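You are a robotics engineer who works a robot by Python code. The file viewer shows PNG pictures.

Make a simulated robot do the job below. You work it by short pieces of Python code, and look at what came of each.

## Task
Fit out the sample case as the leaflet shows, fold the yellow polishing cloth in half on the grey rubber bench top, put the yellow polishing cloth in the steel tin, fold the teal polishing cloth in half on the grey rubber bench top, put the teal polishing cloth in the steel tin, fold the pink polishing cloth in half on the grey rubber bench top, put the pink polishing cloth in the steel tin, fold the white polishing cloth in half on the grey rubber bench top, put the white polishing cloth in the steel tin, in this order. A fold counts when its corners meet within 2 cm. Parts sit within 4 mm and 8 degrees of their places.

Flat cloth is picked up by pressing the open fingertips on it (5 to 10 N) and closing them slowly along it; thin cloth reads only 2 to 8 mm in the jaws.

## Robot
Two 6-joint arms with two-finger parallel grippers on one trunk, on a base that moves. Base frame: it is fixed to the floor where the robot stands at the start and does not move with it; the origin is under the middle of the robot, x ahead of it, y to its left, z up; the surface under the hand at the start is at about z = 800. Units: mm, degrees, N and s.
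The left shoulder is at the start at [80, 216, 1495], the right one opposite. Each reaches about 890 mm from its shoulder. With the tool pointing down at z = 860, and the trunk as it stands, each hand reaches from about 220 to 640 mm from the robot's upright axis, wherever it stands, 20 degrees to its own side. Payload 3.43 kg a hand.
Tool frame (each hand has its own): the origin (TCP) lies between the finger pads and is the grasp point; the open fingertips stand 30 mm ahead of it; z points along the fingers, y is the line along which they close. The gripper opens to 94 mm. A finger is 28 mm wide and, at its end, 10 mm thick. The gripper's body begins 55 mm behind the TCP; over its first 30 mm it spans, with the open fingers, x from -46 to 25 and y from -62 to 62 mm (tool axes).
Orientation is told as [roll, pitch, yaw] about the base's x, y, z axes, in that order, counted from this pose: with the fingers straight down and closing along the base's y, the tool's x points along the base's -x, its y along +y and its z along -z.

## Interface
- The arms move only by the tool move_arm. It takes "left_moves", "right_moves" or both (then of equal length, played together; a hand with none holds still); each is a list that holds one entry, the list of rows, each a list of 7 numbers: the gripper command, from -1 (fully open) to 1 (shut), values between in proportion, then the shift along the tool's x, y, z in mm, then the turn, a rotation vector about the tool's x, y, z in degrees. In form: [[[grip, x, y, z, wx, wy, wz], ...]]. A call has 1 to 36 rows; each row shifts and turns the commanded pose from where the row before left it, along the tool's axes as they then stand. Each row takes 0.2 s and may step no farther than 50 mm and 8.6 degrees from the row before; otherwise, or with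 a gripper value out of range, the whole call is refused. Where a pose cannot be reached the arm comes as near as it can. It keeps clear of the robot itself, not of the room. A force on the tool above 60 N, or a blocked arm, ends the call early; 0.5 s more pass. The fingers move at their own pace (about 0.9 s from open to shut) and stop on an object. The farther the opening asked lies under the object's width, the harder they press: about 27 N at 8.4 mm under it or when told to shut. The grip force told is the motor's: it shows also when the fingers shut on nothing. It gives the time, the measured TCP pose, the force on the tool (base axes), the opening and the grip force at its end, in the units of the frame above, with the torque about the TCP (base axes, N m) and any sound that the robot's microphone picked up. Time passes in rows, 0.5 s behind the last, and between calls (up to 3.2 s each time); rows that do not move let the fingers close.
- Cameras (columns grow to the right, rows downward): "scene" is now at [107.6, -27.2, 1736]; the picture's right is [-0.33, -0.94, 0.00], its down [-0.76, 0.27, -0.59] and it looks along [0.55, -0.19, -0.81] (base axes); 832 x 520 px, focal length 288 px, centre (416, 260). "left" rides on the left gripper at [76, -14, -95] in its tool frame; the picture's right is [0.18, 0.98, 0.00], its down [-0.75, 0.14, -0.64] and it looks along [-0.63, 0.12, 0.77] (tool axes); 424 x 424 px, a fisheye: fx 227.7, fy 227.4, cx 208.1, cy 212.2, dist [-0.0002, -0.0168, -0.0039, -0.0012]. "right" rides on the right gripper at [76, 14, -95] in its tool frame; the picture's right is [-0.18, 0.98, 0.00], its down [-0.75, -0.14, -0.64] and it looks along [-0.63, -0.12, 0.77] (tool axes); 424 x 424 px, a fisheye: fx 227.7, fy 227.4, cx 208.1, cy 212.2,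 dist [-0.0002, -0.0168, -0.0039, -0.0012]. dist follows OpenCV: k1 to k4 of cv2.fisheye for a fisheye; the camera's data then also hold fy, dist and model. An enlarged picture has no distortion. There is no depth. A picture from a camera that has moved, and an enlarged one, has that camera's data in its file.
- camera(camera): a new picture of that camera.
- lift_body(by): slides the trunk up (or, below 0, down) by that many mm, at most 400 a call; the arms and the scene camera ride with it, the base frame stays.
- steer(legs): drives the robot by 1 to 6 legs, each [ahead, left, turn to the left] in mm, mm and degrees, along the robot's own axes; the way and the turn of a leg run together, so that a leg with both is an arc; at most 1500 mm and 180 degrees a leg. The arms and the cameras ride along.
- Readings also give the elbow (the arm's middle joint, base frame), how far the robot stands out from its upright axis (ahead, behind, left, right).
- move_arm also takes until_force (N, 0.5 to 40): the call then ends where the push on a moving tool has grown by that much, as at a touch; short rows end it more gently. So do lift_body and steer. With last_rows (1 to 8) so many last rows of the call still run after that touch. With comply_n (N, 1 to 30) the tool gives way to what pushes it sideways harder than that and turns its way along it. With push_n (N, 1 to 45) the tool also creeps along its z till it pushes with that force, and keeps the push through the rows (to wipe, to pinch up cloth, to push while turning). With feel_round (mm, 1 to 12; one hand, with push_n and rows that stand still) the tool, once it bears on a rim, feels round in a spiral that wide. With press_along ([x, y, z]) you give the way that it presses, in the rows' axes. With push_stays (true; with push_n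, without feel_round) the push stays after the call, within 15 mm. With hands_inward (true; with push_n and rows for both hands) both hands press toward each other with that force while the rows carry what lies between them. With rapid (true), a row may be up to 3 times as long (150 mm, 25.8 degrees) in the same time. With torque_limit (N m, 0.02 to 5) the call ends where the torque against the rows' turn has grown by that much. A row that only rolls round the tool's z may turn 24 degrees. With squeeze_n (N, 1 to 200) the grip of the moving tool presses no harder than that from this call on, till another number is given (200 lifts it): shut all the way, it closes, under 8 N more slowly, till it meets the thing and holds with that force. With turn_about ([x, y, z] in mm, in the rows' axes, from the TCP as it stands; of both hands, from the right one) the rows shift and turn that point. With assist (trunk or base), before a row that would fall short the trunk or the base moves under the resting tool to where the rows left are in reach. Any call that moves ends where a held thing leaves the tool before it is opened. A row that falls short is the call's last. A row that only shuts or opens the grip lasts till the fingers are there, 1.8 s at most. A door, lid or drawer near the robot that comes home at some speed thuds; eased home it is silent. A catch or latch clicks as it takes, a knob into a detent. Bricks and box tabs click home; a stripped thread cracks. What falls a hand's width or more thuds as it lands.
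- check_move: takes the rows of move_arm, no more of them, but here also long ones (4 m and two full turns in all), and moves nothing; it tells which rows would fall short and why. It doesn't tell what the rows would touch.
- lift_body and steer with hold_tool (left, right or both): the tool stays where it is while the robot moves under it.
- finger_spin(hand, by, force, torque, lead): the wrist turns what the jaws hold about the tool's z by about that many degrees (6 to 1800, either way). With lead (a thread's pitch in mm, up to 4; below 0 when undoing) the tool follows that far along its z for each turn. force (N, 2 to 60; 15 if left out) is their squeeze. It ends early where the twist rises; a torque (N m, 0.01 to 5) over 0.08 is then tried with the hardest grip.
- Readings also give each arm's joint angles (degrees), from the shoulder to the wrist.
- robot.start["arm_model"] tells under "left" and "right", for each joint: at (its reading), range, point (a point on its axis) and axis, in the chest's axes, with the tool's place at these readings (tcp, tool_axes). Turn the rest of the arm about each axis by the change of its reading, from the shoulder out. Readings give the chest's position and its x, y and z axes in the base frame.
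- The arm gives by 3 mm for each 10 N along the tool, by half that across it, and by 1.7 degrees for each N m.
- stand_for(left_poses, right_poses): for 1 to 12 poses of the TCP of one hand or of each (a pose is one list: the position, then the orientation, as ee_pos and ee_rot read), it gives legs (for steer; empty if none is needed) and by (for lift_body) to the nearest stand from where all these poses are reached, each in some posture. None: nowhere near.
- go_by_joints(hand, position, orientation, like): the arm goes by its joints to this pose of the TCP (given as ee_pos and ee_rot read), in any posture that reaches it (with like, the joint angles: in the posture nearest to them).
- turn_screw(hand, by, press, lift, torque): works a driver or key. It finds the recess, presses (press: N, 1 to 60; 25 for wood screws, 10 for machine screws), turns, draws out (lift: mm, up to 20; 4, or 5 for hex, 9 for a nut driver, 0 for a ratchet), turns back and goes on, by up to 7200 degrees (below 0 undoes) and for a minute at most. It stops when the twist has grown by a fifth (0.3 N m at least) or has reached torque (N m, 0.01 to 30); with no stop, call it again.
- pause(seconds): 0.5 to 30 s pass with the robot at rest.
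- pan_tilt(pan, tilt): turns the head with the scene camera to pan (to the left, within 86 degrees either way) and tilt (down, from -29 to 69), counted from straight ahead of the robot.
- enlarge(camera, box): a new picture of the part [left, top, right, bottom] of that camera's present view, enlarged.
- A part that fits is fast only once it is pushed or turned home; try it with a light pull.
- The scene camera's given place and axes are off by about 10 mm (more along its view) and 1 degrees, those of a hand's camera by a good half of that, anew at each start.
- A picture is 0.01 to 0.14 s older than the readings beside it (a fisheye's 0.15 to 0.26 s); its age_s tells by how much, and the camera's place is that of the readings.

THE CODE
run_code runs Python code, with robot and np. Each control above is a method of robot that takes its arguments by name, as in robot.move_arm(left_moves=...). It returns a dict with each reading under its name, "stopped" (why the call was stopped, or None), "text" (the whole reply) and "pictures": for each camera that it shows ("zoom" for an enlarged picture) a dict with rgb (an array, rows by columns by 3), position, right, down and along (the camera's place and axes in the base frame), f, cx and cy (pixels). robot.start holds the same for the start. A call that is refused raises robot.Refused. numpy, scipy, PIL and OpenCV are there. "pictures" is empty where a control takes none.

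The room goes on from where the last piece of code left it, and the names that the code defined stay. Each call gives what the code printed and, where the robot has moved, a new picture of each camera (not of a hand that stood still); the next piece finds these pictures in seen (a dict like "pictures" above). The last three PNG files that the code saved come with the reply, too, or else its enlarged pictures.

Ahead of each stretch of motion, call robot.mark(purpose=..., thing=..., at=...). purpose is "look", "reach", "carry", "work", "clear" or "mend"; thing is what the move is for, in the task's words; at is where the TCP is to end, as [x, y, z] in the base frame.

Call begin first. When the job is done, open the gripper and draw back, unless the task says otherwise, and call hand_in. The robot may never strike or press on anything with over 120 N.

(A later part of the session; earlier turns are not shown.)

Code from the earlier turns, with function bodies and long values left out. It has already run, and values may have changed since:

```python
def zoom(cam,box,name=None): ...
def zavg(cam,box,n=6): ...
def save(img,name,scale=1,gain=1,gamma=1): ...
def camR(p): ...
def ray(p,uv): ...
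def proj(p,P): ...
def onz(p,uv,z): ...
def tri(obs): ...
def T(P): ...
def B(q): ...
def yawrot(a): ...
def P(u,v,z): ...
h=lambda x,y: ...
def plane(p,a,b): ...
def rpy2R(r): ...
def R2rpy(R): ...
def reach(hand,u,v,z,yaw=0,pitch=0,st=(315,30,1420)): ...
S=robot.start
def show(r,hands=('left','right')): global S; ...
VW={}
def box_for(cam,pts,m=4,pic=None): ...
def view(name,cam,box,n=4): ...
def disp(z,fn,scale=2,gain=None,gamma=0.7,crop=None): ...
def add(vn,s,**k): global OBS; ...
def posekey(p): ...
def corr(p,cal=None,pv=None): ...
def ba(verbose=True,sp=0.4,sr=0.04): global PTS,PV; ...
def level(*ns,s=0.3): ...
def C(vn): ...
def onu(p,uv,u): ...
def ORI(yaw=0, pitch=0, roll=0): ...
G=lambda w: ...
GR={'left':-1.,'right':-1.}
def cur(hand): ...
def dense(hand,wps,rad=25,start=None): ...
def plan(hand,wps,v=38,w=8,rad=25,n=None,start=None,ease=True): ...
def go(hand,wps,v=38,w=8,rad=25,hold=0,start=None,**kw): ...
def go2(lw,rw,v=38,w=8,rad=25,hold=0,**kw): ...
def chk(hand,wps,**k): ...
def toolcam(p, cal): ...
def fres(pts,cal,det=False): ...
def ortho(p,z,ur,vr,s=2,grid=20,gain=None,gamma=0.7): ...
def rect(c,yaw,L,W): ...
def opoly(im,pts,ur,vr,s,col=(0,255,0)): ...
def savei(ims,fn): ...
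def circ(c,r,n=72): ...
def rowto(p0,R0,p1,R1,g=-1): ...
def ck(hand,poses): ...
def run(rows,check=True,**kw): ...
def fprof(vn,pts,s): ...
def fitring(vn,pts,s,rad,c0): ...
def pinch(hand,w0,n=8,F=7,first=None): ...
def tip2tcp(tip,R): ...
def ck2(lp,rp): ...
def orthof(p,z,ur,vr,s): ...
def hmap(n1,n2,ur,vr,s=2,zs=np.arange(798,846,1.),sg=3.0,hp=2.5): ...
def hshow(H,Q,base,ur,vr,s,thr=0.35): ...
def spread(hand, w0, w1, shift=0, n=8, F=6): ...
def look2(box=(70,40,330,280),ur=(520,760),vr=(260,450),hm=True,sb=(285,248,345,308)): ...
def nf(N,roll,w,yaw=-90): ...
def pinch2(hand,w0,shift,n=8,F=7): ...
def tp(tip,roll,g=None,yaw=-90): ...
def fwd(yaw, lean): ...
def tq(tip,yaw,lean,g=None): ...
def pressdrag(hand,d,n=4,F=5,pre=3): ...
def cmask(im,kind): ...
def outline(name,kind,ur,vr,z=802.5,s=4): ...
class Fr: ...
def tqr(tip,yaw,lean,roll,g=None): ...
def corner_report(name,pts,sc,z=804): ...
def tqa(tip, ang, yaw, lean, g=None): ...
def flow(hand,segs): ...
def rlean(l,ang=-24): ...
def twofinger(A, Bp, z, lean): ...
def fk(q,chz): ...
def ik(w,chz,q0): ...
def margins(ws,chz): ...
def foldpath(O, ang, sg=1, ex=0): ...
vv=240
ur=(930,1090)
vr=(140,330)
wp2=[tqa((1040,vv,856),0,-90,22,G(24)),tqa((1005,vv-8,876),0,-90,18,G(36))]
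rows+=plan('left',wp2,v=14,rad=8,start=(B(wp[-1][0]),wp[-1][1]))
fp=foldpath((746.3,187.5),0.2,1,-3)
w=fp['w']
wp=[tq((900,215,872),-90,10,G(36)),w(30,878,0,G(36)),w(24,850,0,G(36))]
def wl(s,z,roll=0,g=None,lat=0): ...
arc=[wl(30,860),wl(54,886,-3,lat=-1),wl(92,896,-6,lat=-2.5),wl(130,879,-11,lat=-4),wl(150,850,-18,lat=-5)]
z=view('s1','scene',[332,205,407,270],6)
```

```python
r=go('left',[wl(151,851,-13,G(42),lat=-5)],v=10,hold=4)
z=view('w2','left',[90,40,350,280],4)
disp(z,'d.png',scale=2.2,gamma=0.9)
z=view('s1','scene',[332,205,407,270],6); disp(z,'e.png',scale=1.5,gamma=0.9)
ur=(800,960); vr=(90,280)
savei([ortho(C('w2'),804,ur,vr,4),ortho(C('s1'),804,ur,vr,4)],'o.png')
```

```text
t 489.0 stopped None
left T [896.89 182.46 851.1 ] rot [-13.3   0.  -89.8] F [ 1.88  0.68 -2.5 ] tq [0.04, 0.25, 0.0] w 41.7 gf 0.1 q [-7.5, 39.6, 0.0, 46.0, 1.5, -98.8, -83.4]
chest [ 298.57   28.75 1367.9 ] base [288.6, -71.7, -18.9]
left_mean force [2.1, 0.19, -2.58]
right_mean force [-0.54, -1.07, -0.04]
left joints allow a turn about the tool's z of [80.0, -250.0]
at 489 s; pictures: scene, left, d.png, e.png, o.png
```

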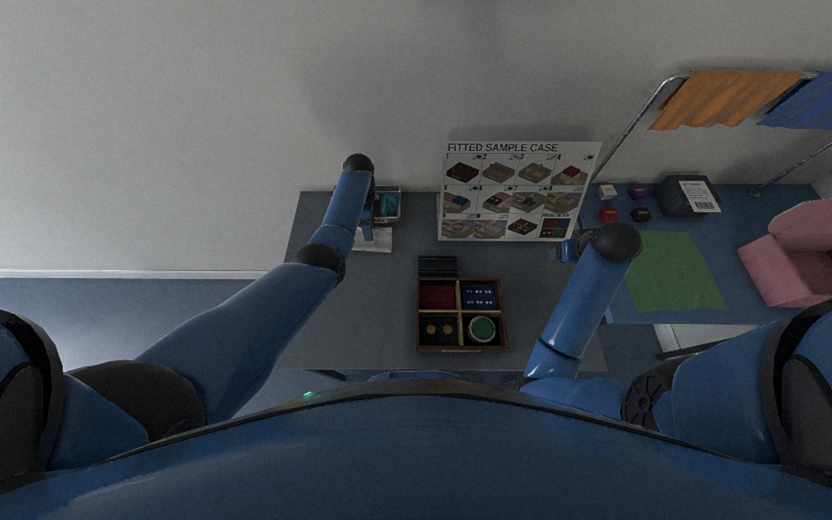

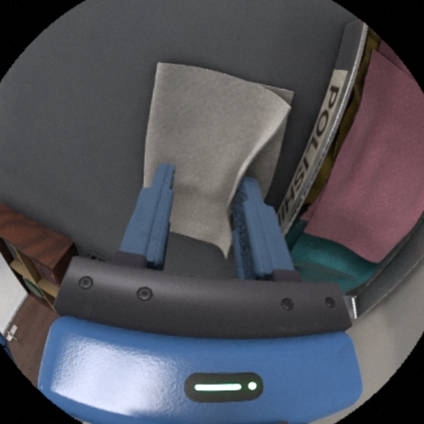

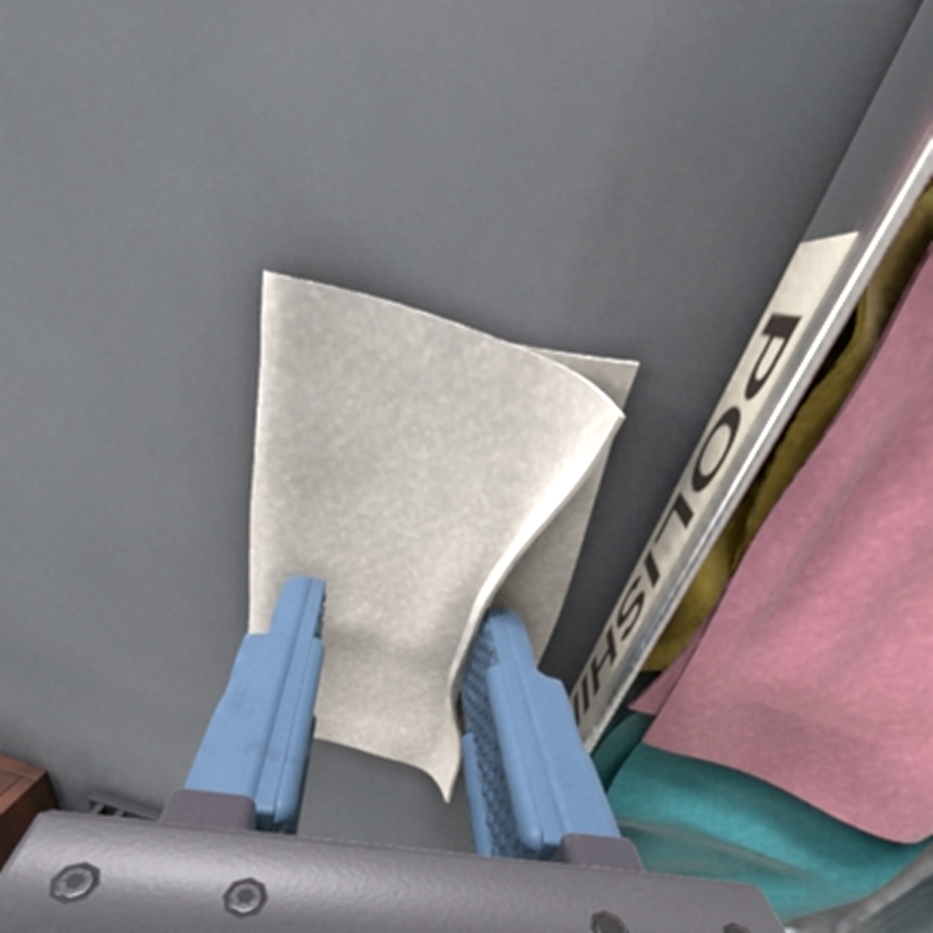

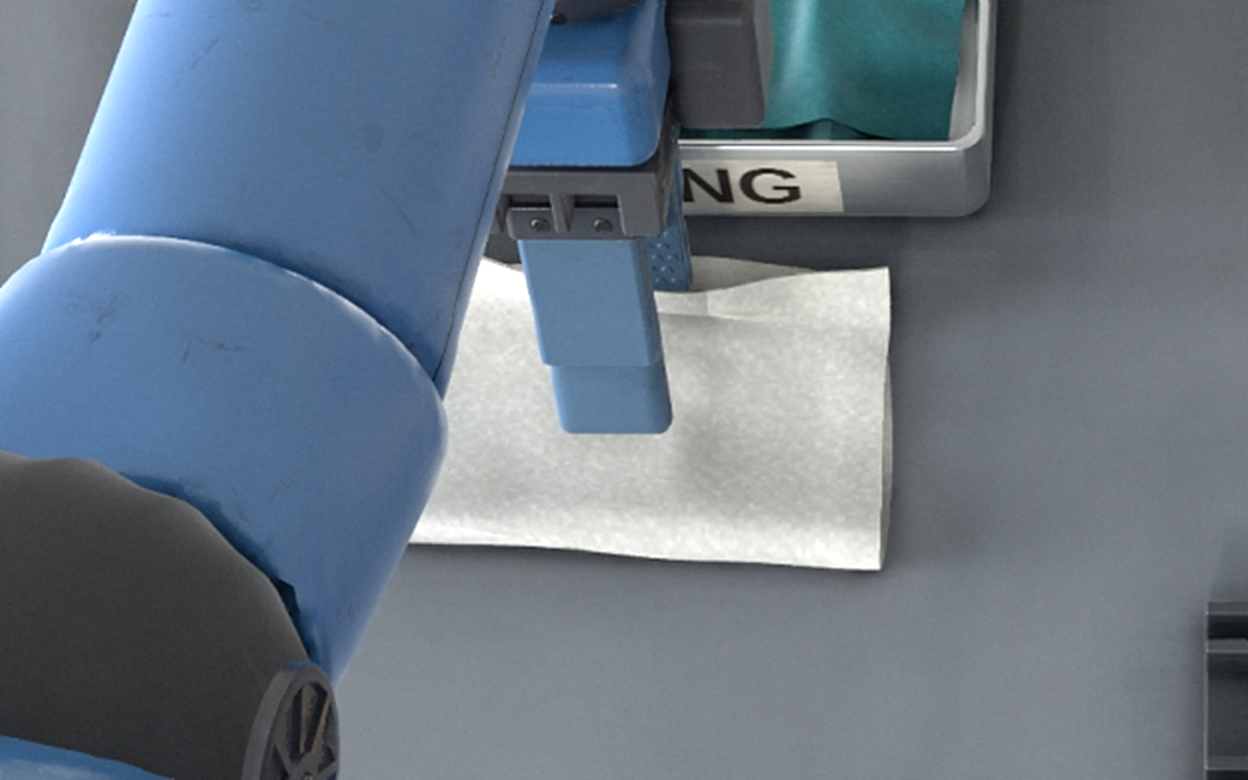

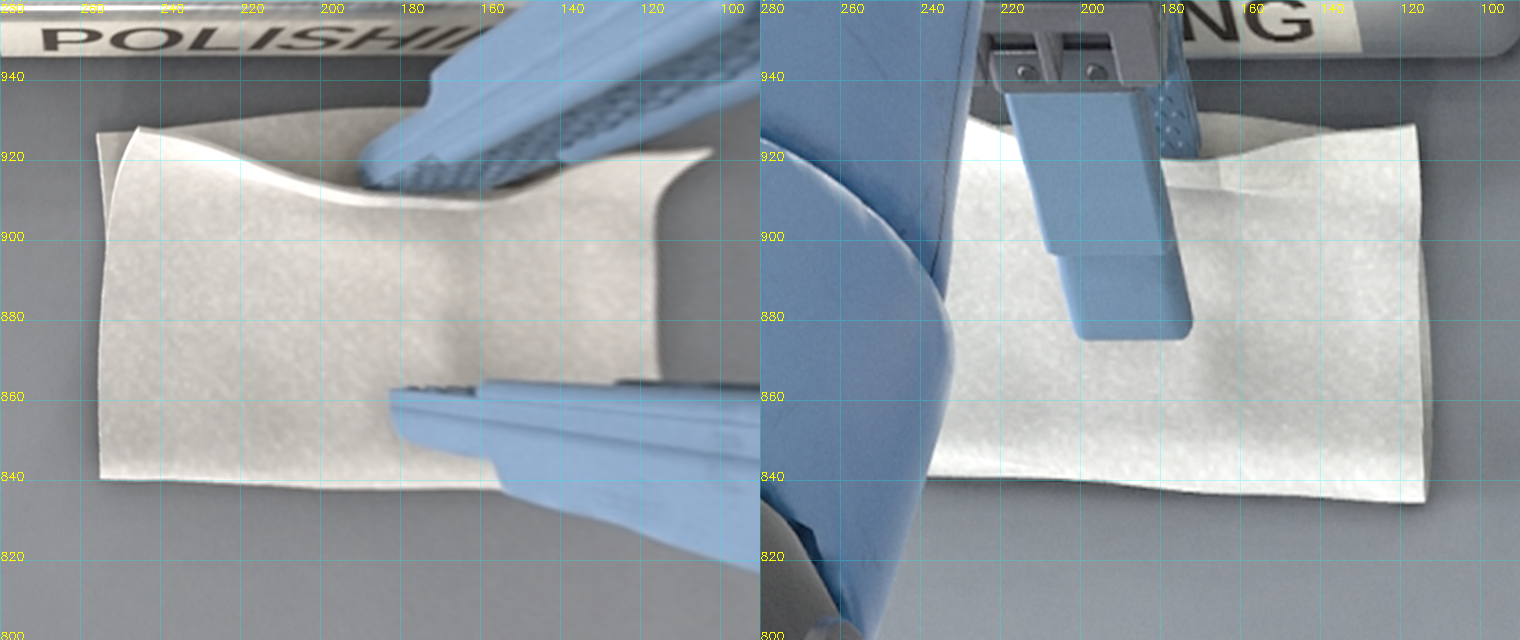

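```python
wp=[wl(165,882,-7,lat=-5),wl(138,900,-2,lat=-4),wl(108,892,2,G(24),lat=-3),wl(96,880,3,G(24),lat=-2)]
print(ck('left',[x[:2] for x in wp]))
robot.mark(purpose='clear',thing='white polishing cloth',at=[float(x) for x in B(wp[-1][0])])
r=go('left',wp,v=20,rad=16,hold=4)
z=view('w3','left',[130,30,380,270],4)
disp(z,'d.png',scale=2.2,gamma=0.9)
z=view('s1','scene',[332,205,407,270],6); disp(z,'e.png',scale=1.5,gamma=0.9)
savei([ortho(C('w3'),804,ur,vr,4),ortho(C('s1'),804,ur,vr,4)],'o.png')
```

```text
every row is in reach
t 491.3 stopped None
left T [842.69 186.04 879.7 ] rot [  3.    0.2 -89.7] F [ 0.44 -0.05 -0.9 ] tq [0.09, -0.01, 0.05] w 23.7 gf 0.1 q [-8.7, 17.8, 0.0, 87.9, -0.6, -102.7, -82.3]
chest [ 298.44   28.81 1367.9 ] base [288.6, -71.7, -18.9]
left_mean force [0.46, -0.13, -0.93]
right_mean force [-0.89, -0.95, -0.15]
left joints allow a turn about the tool's z of [90.0, -250.0]
at 491 s; pictures: scene, left, d.png, e.png, o.png
```

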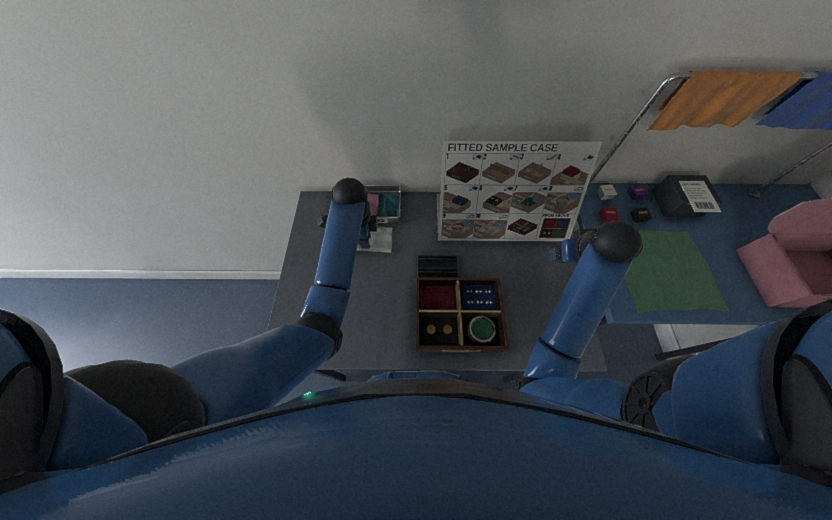

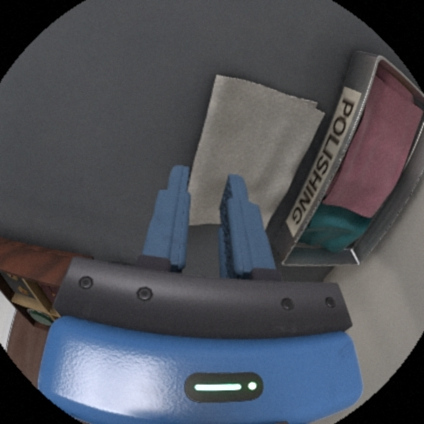

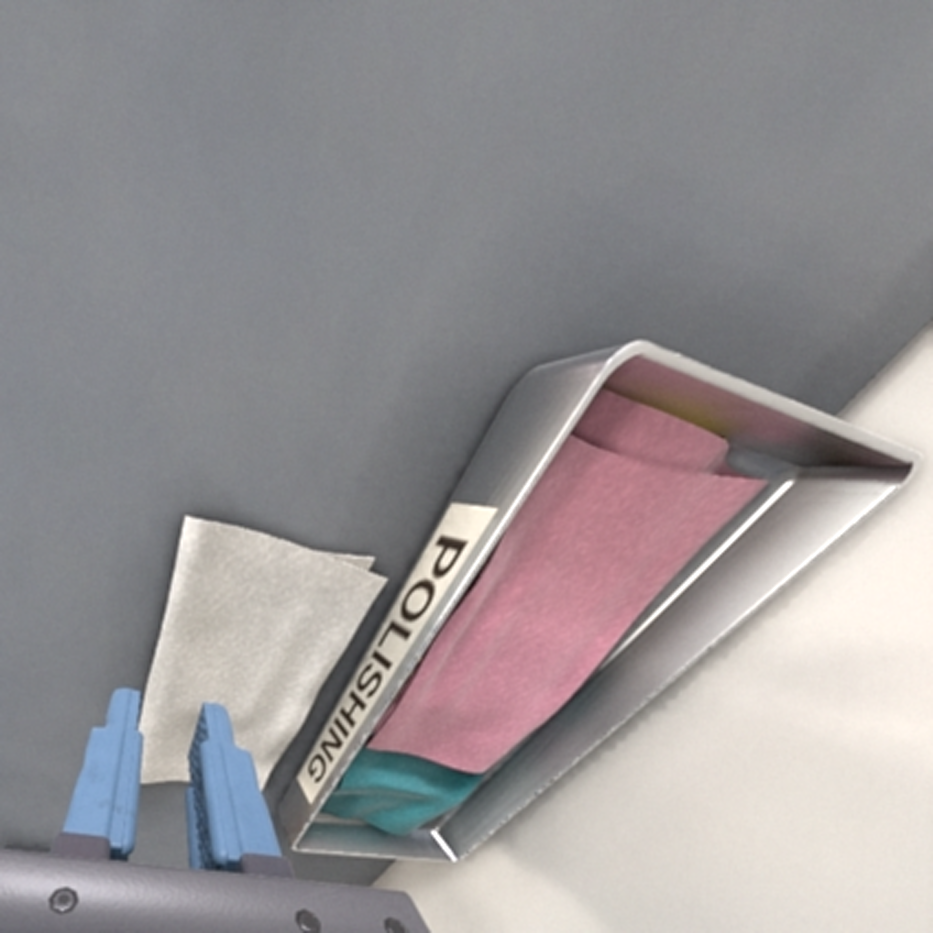

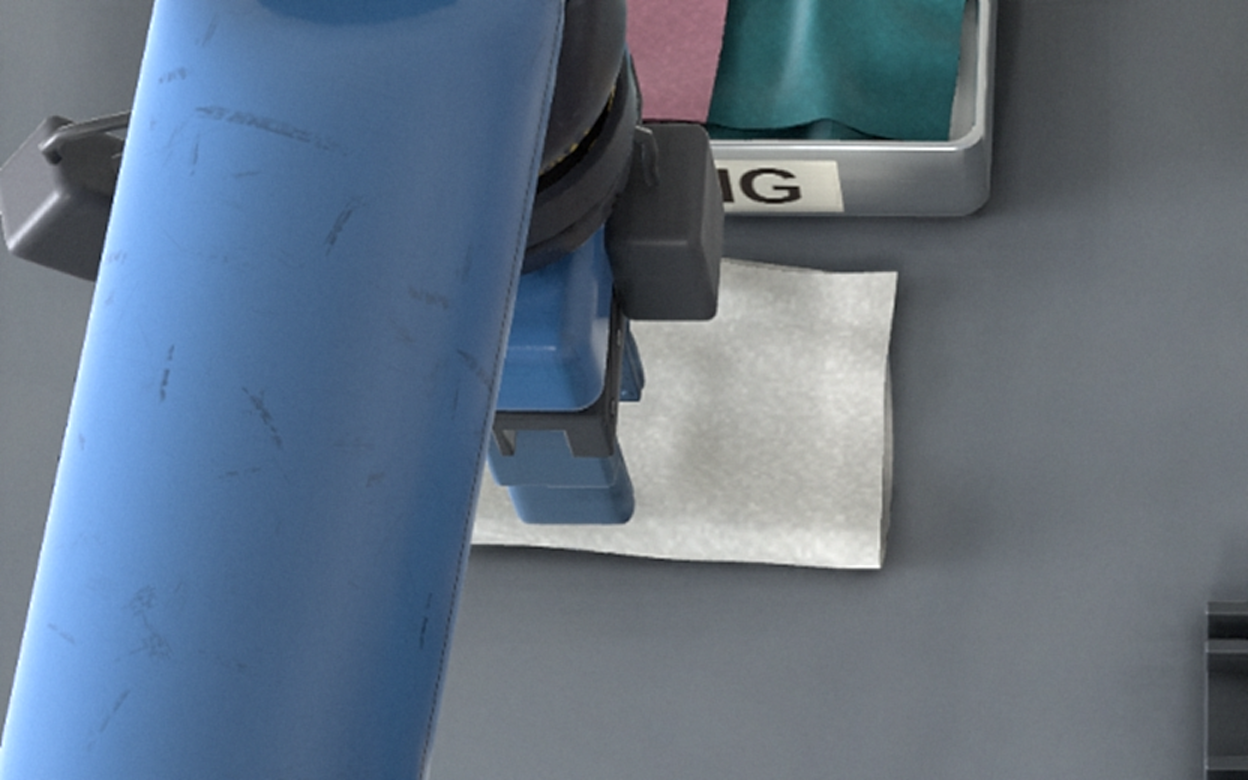

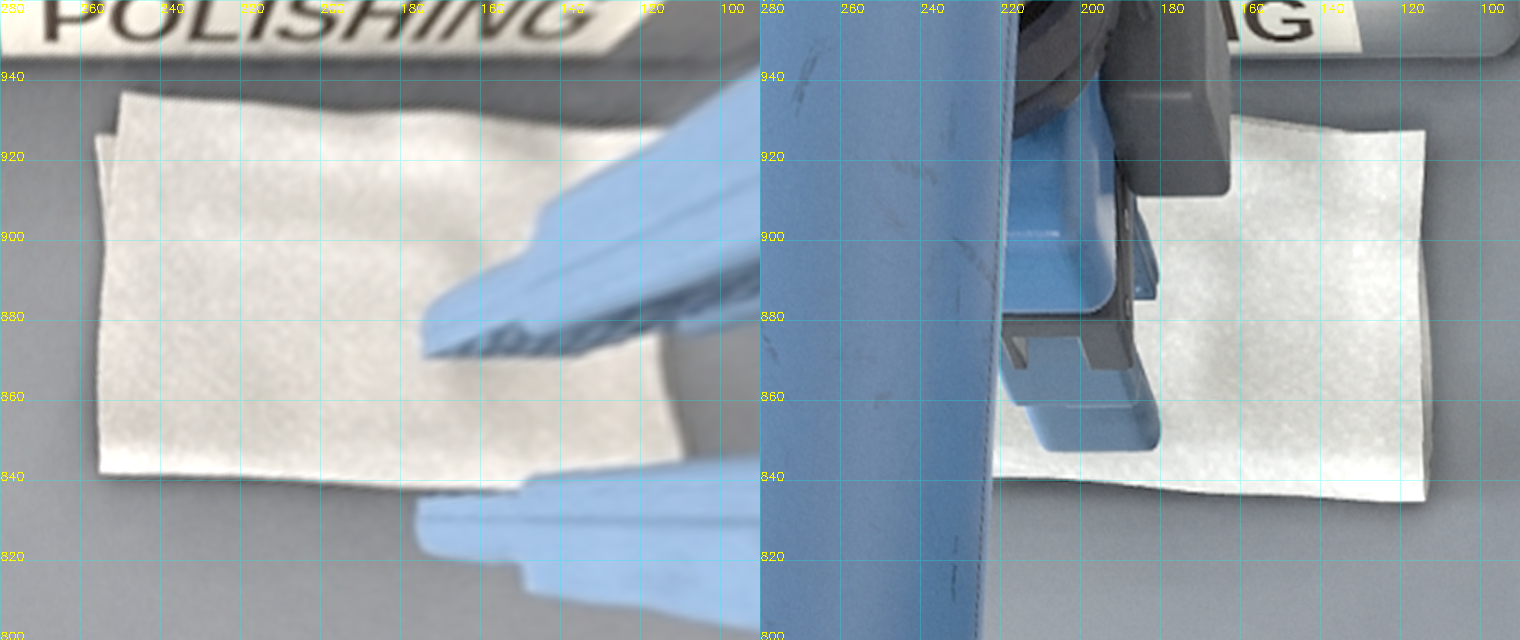

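```python
ur=(940,1080); vr=(85,325)
z=view('w4','left',[270,40,424,270],8)
z=view('s2','scene',[345,178,407,228],6)
H,Q=hmap('p6','w4',ur,vr,s=2)
H2,Q2=hmap('p6','s2',ur,vr,s=2)
savei([hshow(H,Q,ortho(C('p6'),825,ur,vr,2),ur,vr,2),hshow(H2,Q2,ortho(C('p6'),825,ur,vr,2),ur,vr,2)],'o.png')
savei([ortho(C('p6'),826,ur,vr,3.5),ortho(C('w4'),826,ur,vr,3.5)],'o2.png')
disp(VW['w4'],'d.png',scale=2.2,gamma=0.9)
```

```text
at 491 s; pictures: o.png, o2.png, d.png
```

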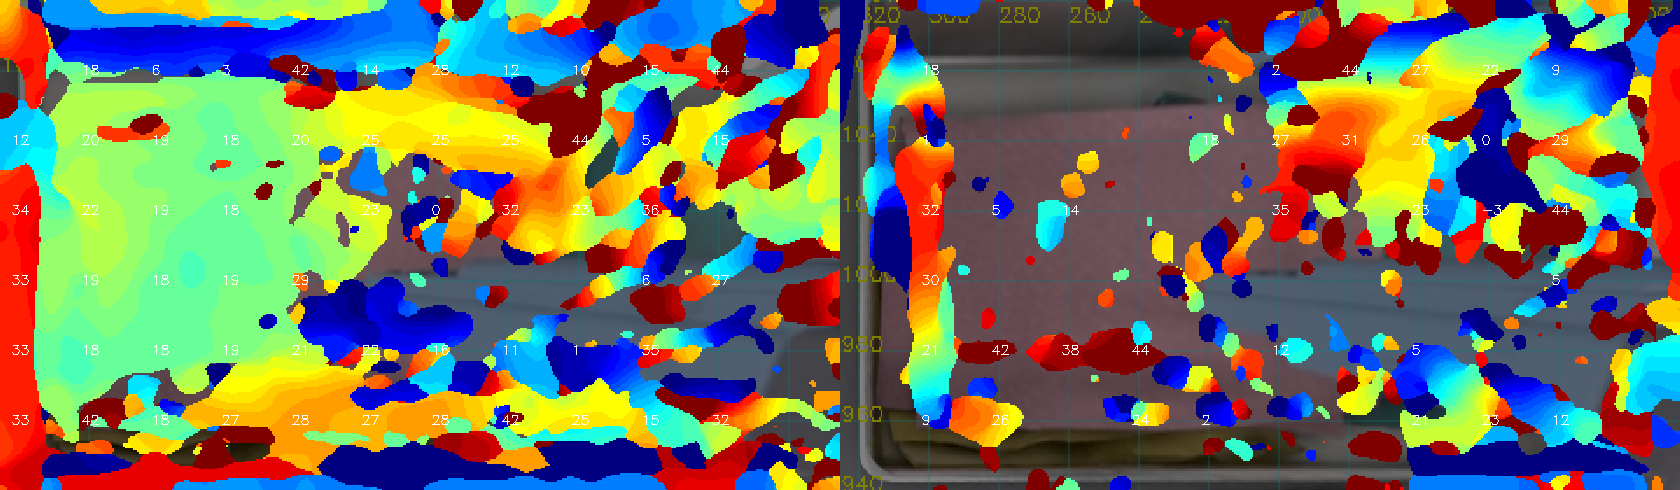

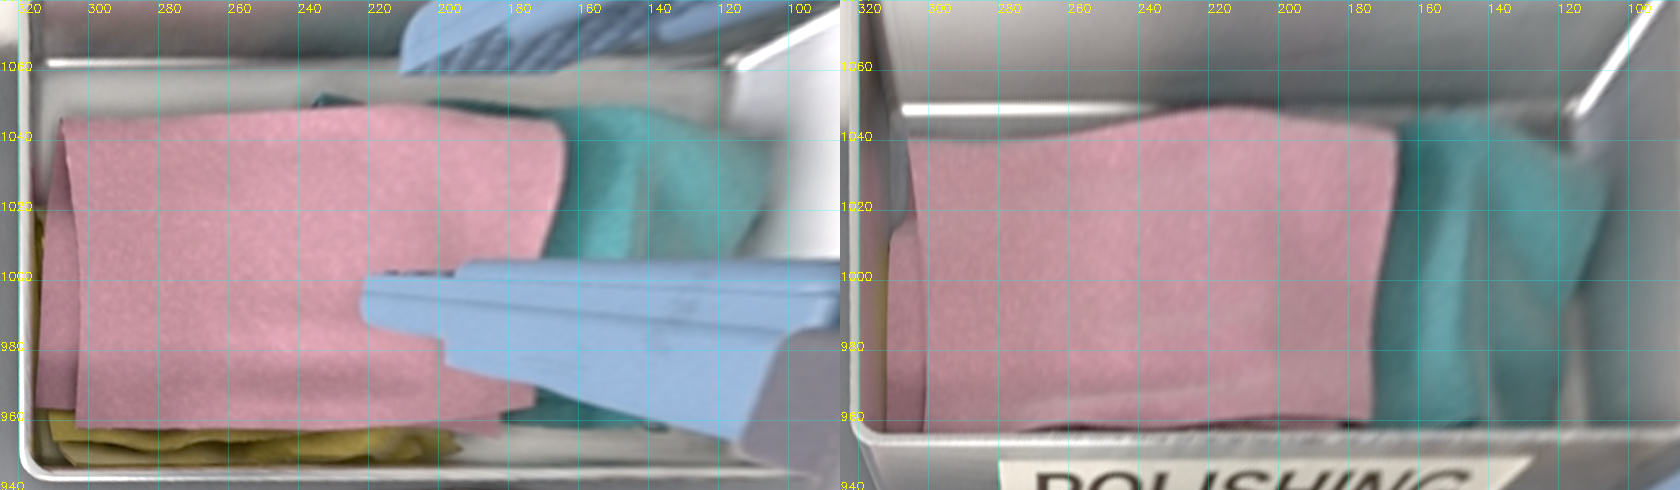

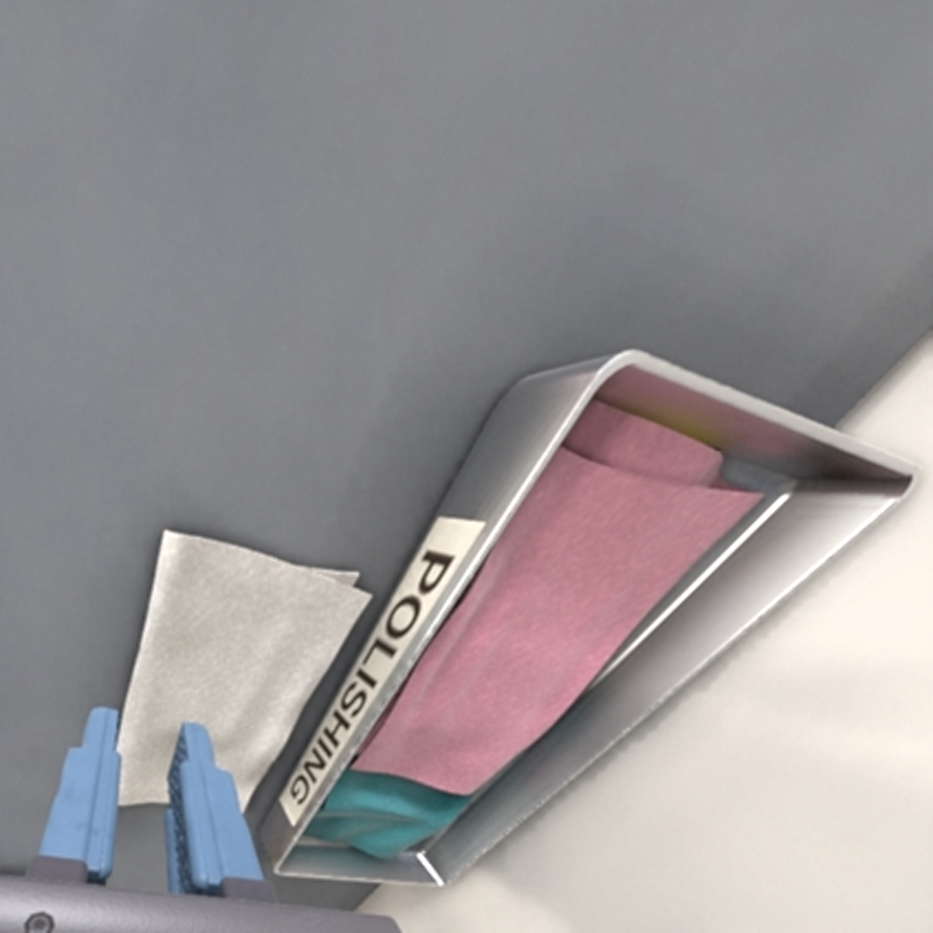

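```python
wp=[tqa((843.5,184.5,810),-2.8,-90,3,G(24))]
robot.mark(purpose='reach',thing='white polishing cloth',at=[float(x) for x in B(wp[-1][0])])
r=go('left',wp,v=16)
r=pinch2('left',24,10,n=7,F=7)
z=view('w3','left',[130,40,380,290],4)
disp(z,'d.png',scale=2.2,gamma=0.9)
z=view('s1','scene',[332,205,407,270],6); disp(z,'e.png',scale=1.5,gamma=0.9)
vv=185
up=[tqa((853,184,822),-2.8,-90,3),tqa((862,184,852),-2.8,-90,3),tqa((872,184,885),-2.8,-90,4),tqa((868,184,908),-2,-90,7)]
ov=[tqa((858,184,914),0,-45,8),tqa((855,184,914),0,0,8),tqa((865,184,914),0,45,8),tqa((885,vv,912),0,90,8)]
wi=[tqa((915,vv,905),0,90,8),tqa((948,vv,897),0,90,9),tqa((977,vv,886),0,90,14),tqa((997,vv,872),0,90,17),tqa((1013,vv,859),0,90,20),tqa((1031,vv,848),0,90,22)]
print(ck('left',[x[:2] for x in up+ov+wi]))
```

```text
t 492.5 stopped None
left T [842.09 185.07 840.  ] rot [  3.1  -0.2 -92.8] F [ 2.32 -0.22  0.4 ] tq [0.07, 0.06, 0.18] w 23.7 gf 0.1 q [-8.5, 17.0, 0.0, 81.9, 0.0, -95.8, -85.4]
chest [ 298.44   28.81 1367.9 ] base [288.6, -71.7, -18.9]
left joints allow a turn about the tool's z of [80.0, -250.0]
t 494.8 stopped None
left T [850.83 183.25 831.8 ] rot [  2.9  -0.2 -92.8] F [-3.96 -1.12  6.6 ] tq [0.11, 0.08, 0.06] w 5.4 gf 17.6 q [-8.6, 18.8, 0.0, 77.7, 0.0, -93.7, -85.3]
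chest [ 296.91   28.36 1368.  ] base [288.5, -71.7, -18.9]
left joints allow a turn about the tool's z of [80.0, -250.0]
every row is in reach
at 495 s; pictures: scene, left, d.png, e.png
```

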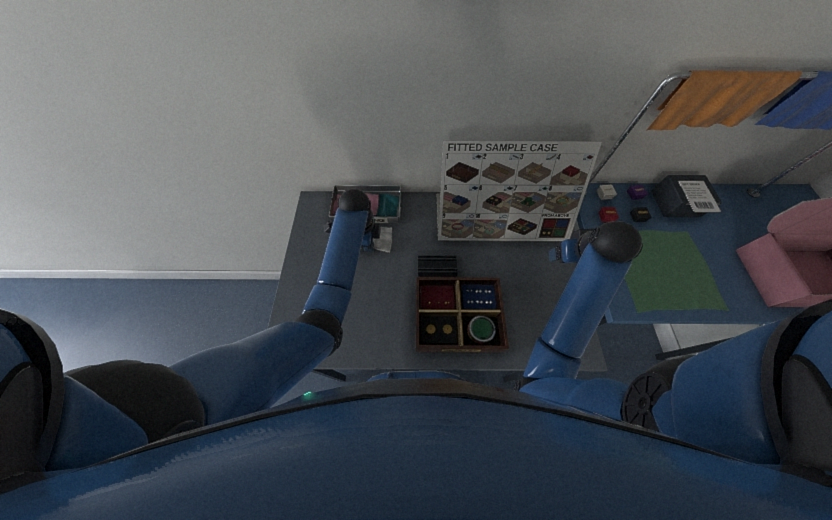

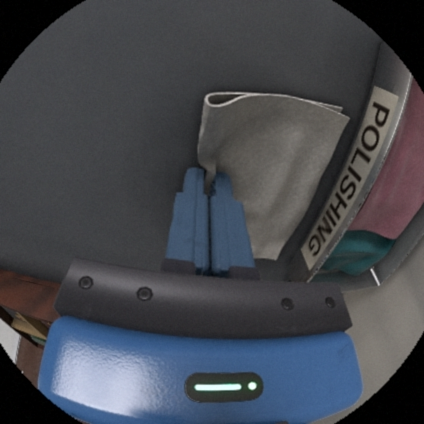

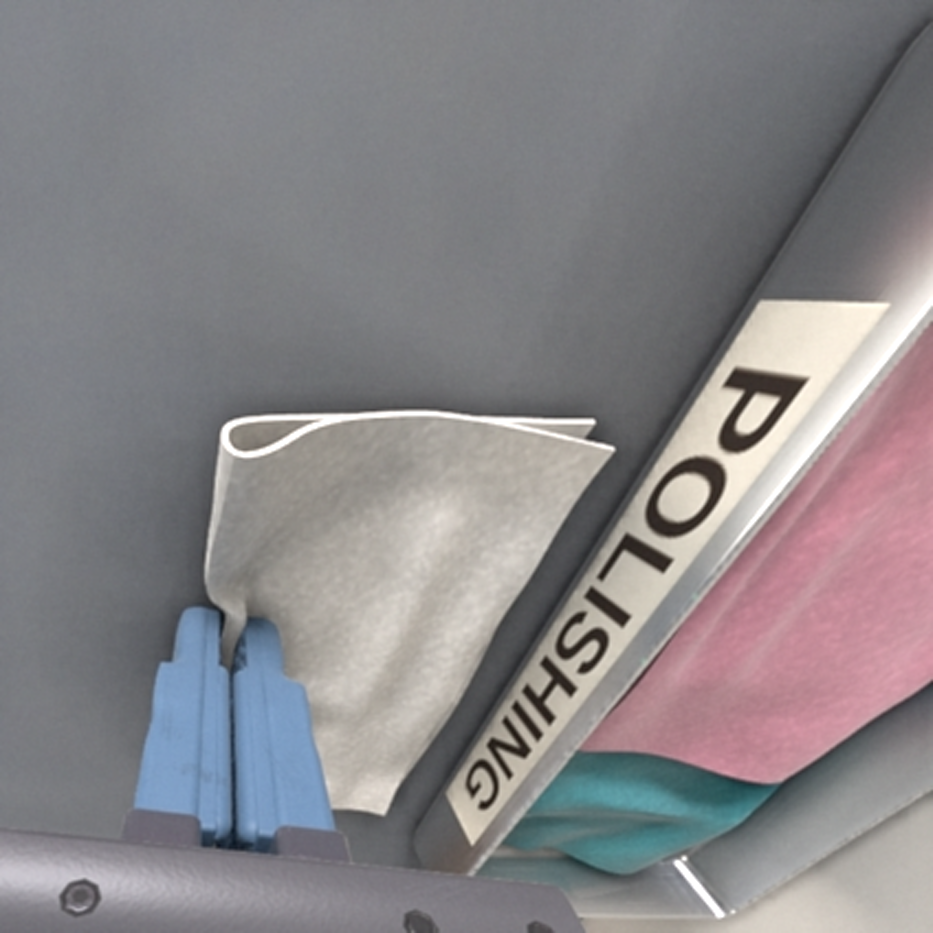

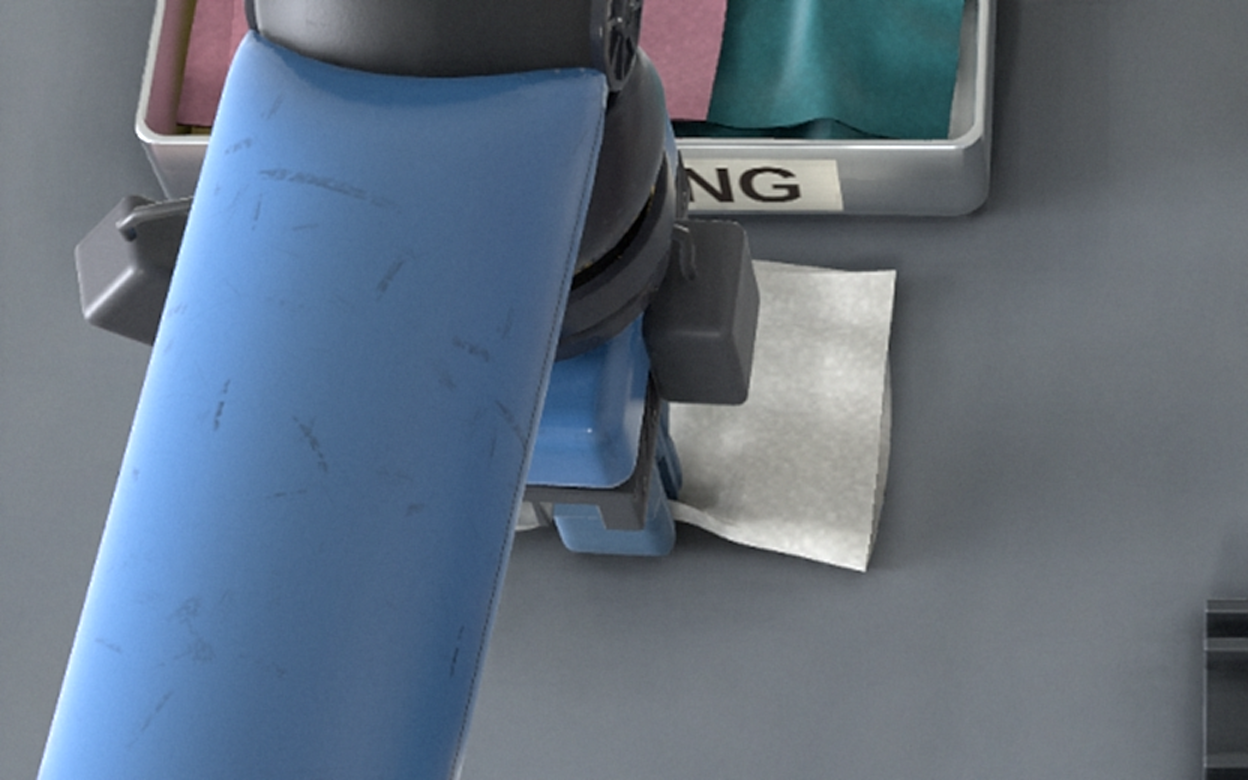

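```python
robot.mark(purpose='carry',thing='white polishing cloth',at=[float(x) for x in B(wi[-1][0])])
rows=flow('left',[(up,14),(ov,18)]); print(len(rows))
r=run({'left':rows})
z=view('w5','left',[90,50,330,270],4)
disp(z,'d.png',scale=2.2,gamma=0.9)
z=view('s1','scene',[325,175,415,265],6); disp(z,'e.png',scale=1.5,gamma=0.9)
```

```text
33
t 501.9 stopped None
left T [881.9  185.62 938.5 ] rot [-8.4 -0.2 89.8] F [ 1.09 -1.84 -0.5 ] tq [0.3, -0.05, 0.07] w 2.2 gf 26.7 q [-8.4, 23.0, 0.0, 90.5, -1.2, -105.2, 96.6]
chest [ 298.51   28.62 1367.9 ] base [288.6, -71.7, -18.9]
left joints allow a turn about the tool's z of [260.0, -70.0]
at 502 s; pictures: scene, left, d.png, e.png
```

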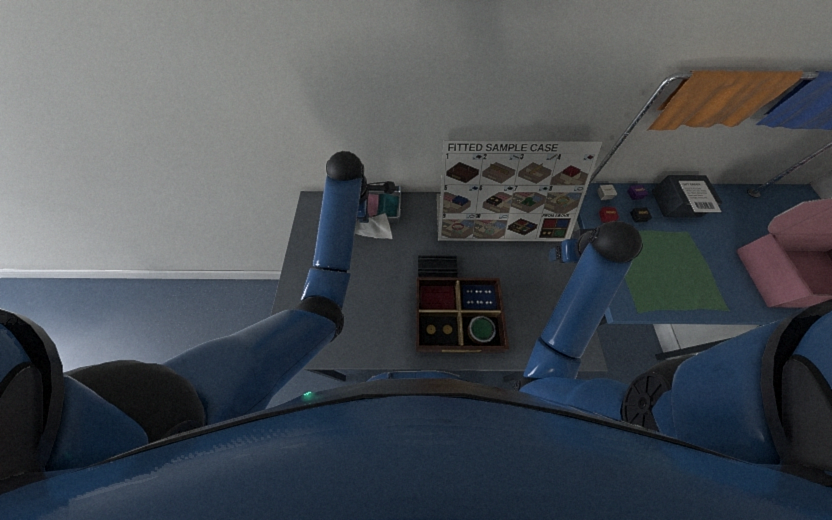

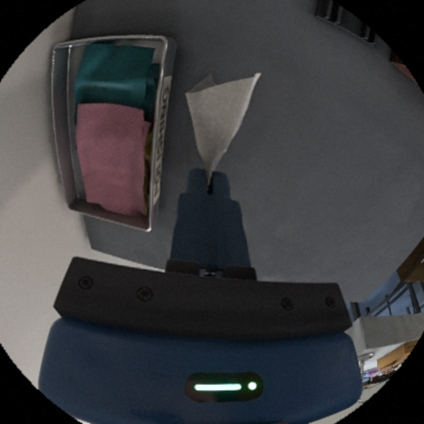

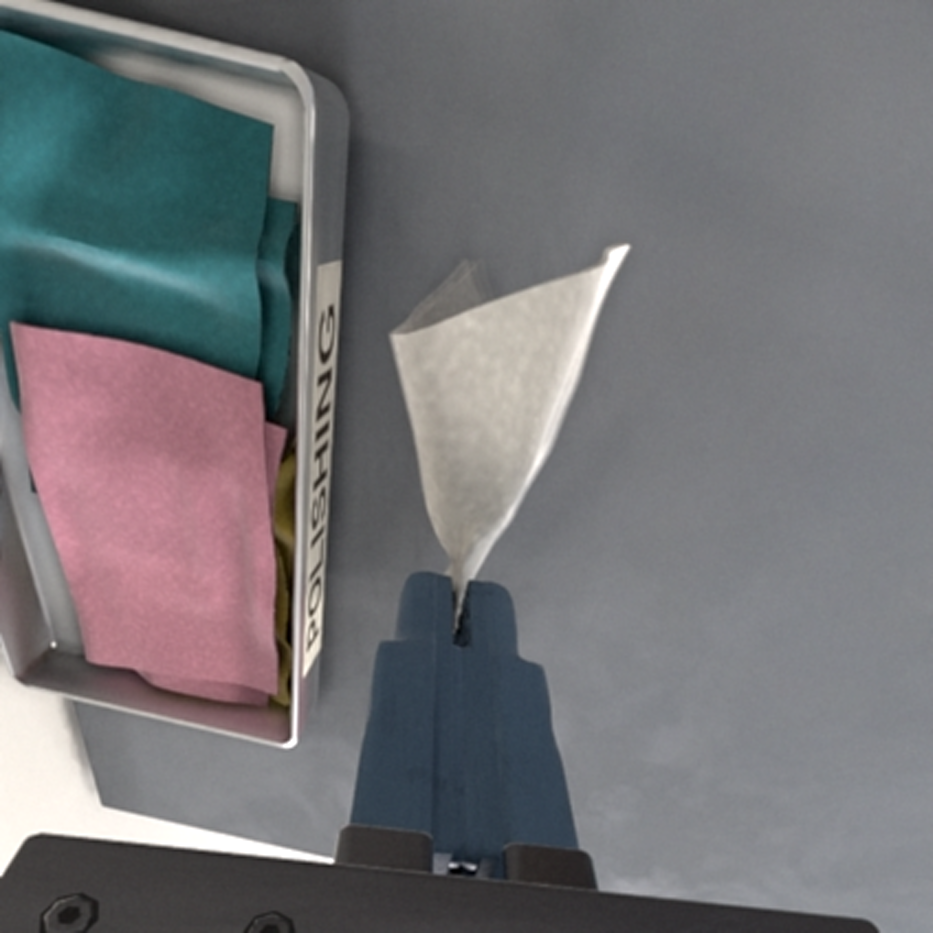

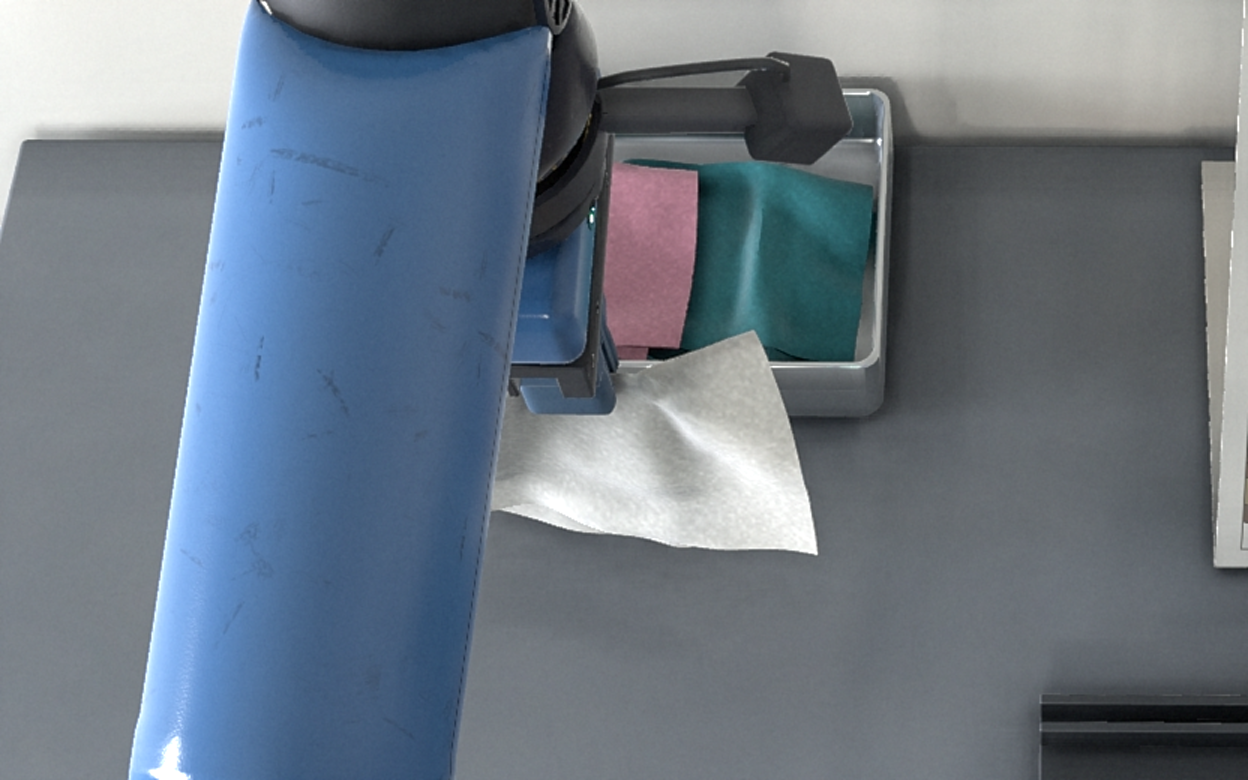

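```python
z=view('w6','left',[40,25,200,245],6)
ur=(940,1080); vr=(85,325)
savei([ortho(C('w6'),808,ur,vr,3.5),ortho(C('w6'),823,ur,vr,3.5)],'o2.png')
r=go('left',wi,v=11,rad=15)
z=view('w7','left',[130,30,390,270],6)
disp(z,'d.png',scale=2.4,gamma=0.9)
z=view('s1','scene',[322,175,407,230],6)
savei([ortho(C('w7'),826,ur,vr,3.5),ortho(C('s1'),826,ur,vr,3.5)],'o.png')
```

```text
t 505.8 stopped None
left T [1019.26  185.39  875.2 ] rot [-21.7   0.1  90. ] F [ 0.43 -0.59 -2.3 ] tq [0.04, -0.02, -0.01] w 2.2 gf 26.9 q [-7.2, 38.6, 0.0, 50.5, -2.4, -67.5, 96.6]
chest [ 298.79   28.73 1367.9 ] base [288.6, -71.7, -18.9]
left joints allow a turn about the tool's z of [260.0, -70.0]
at 506 s; pictures: scene, left, o2.png, d.png, o.png
```

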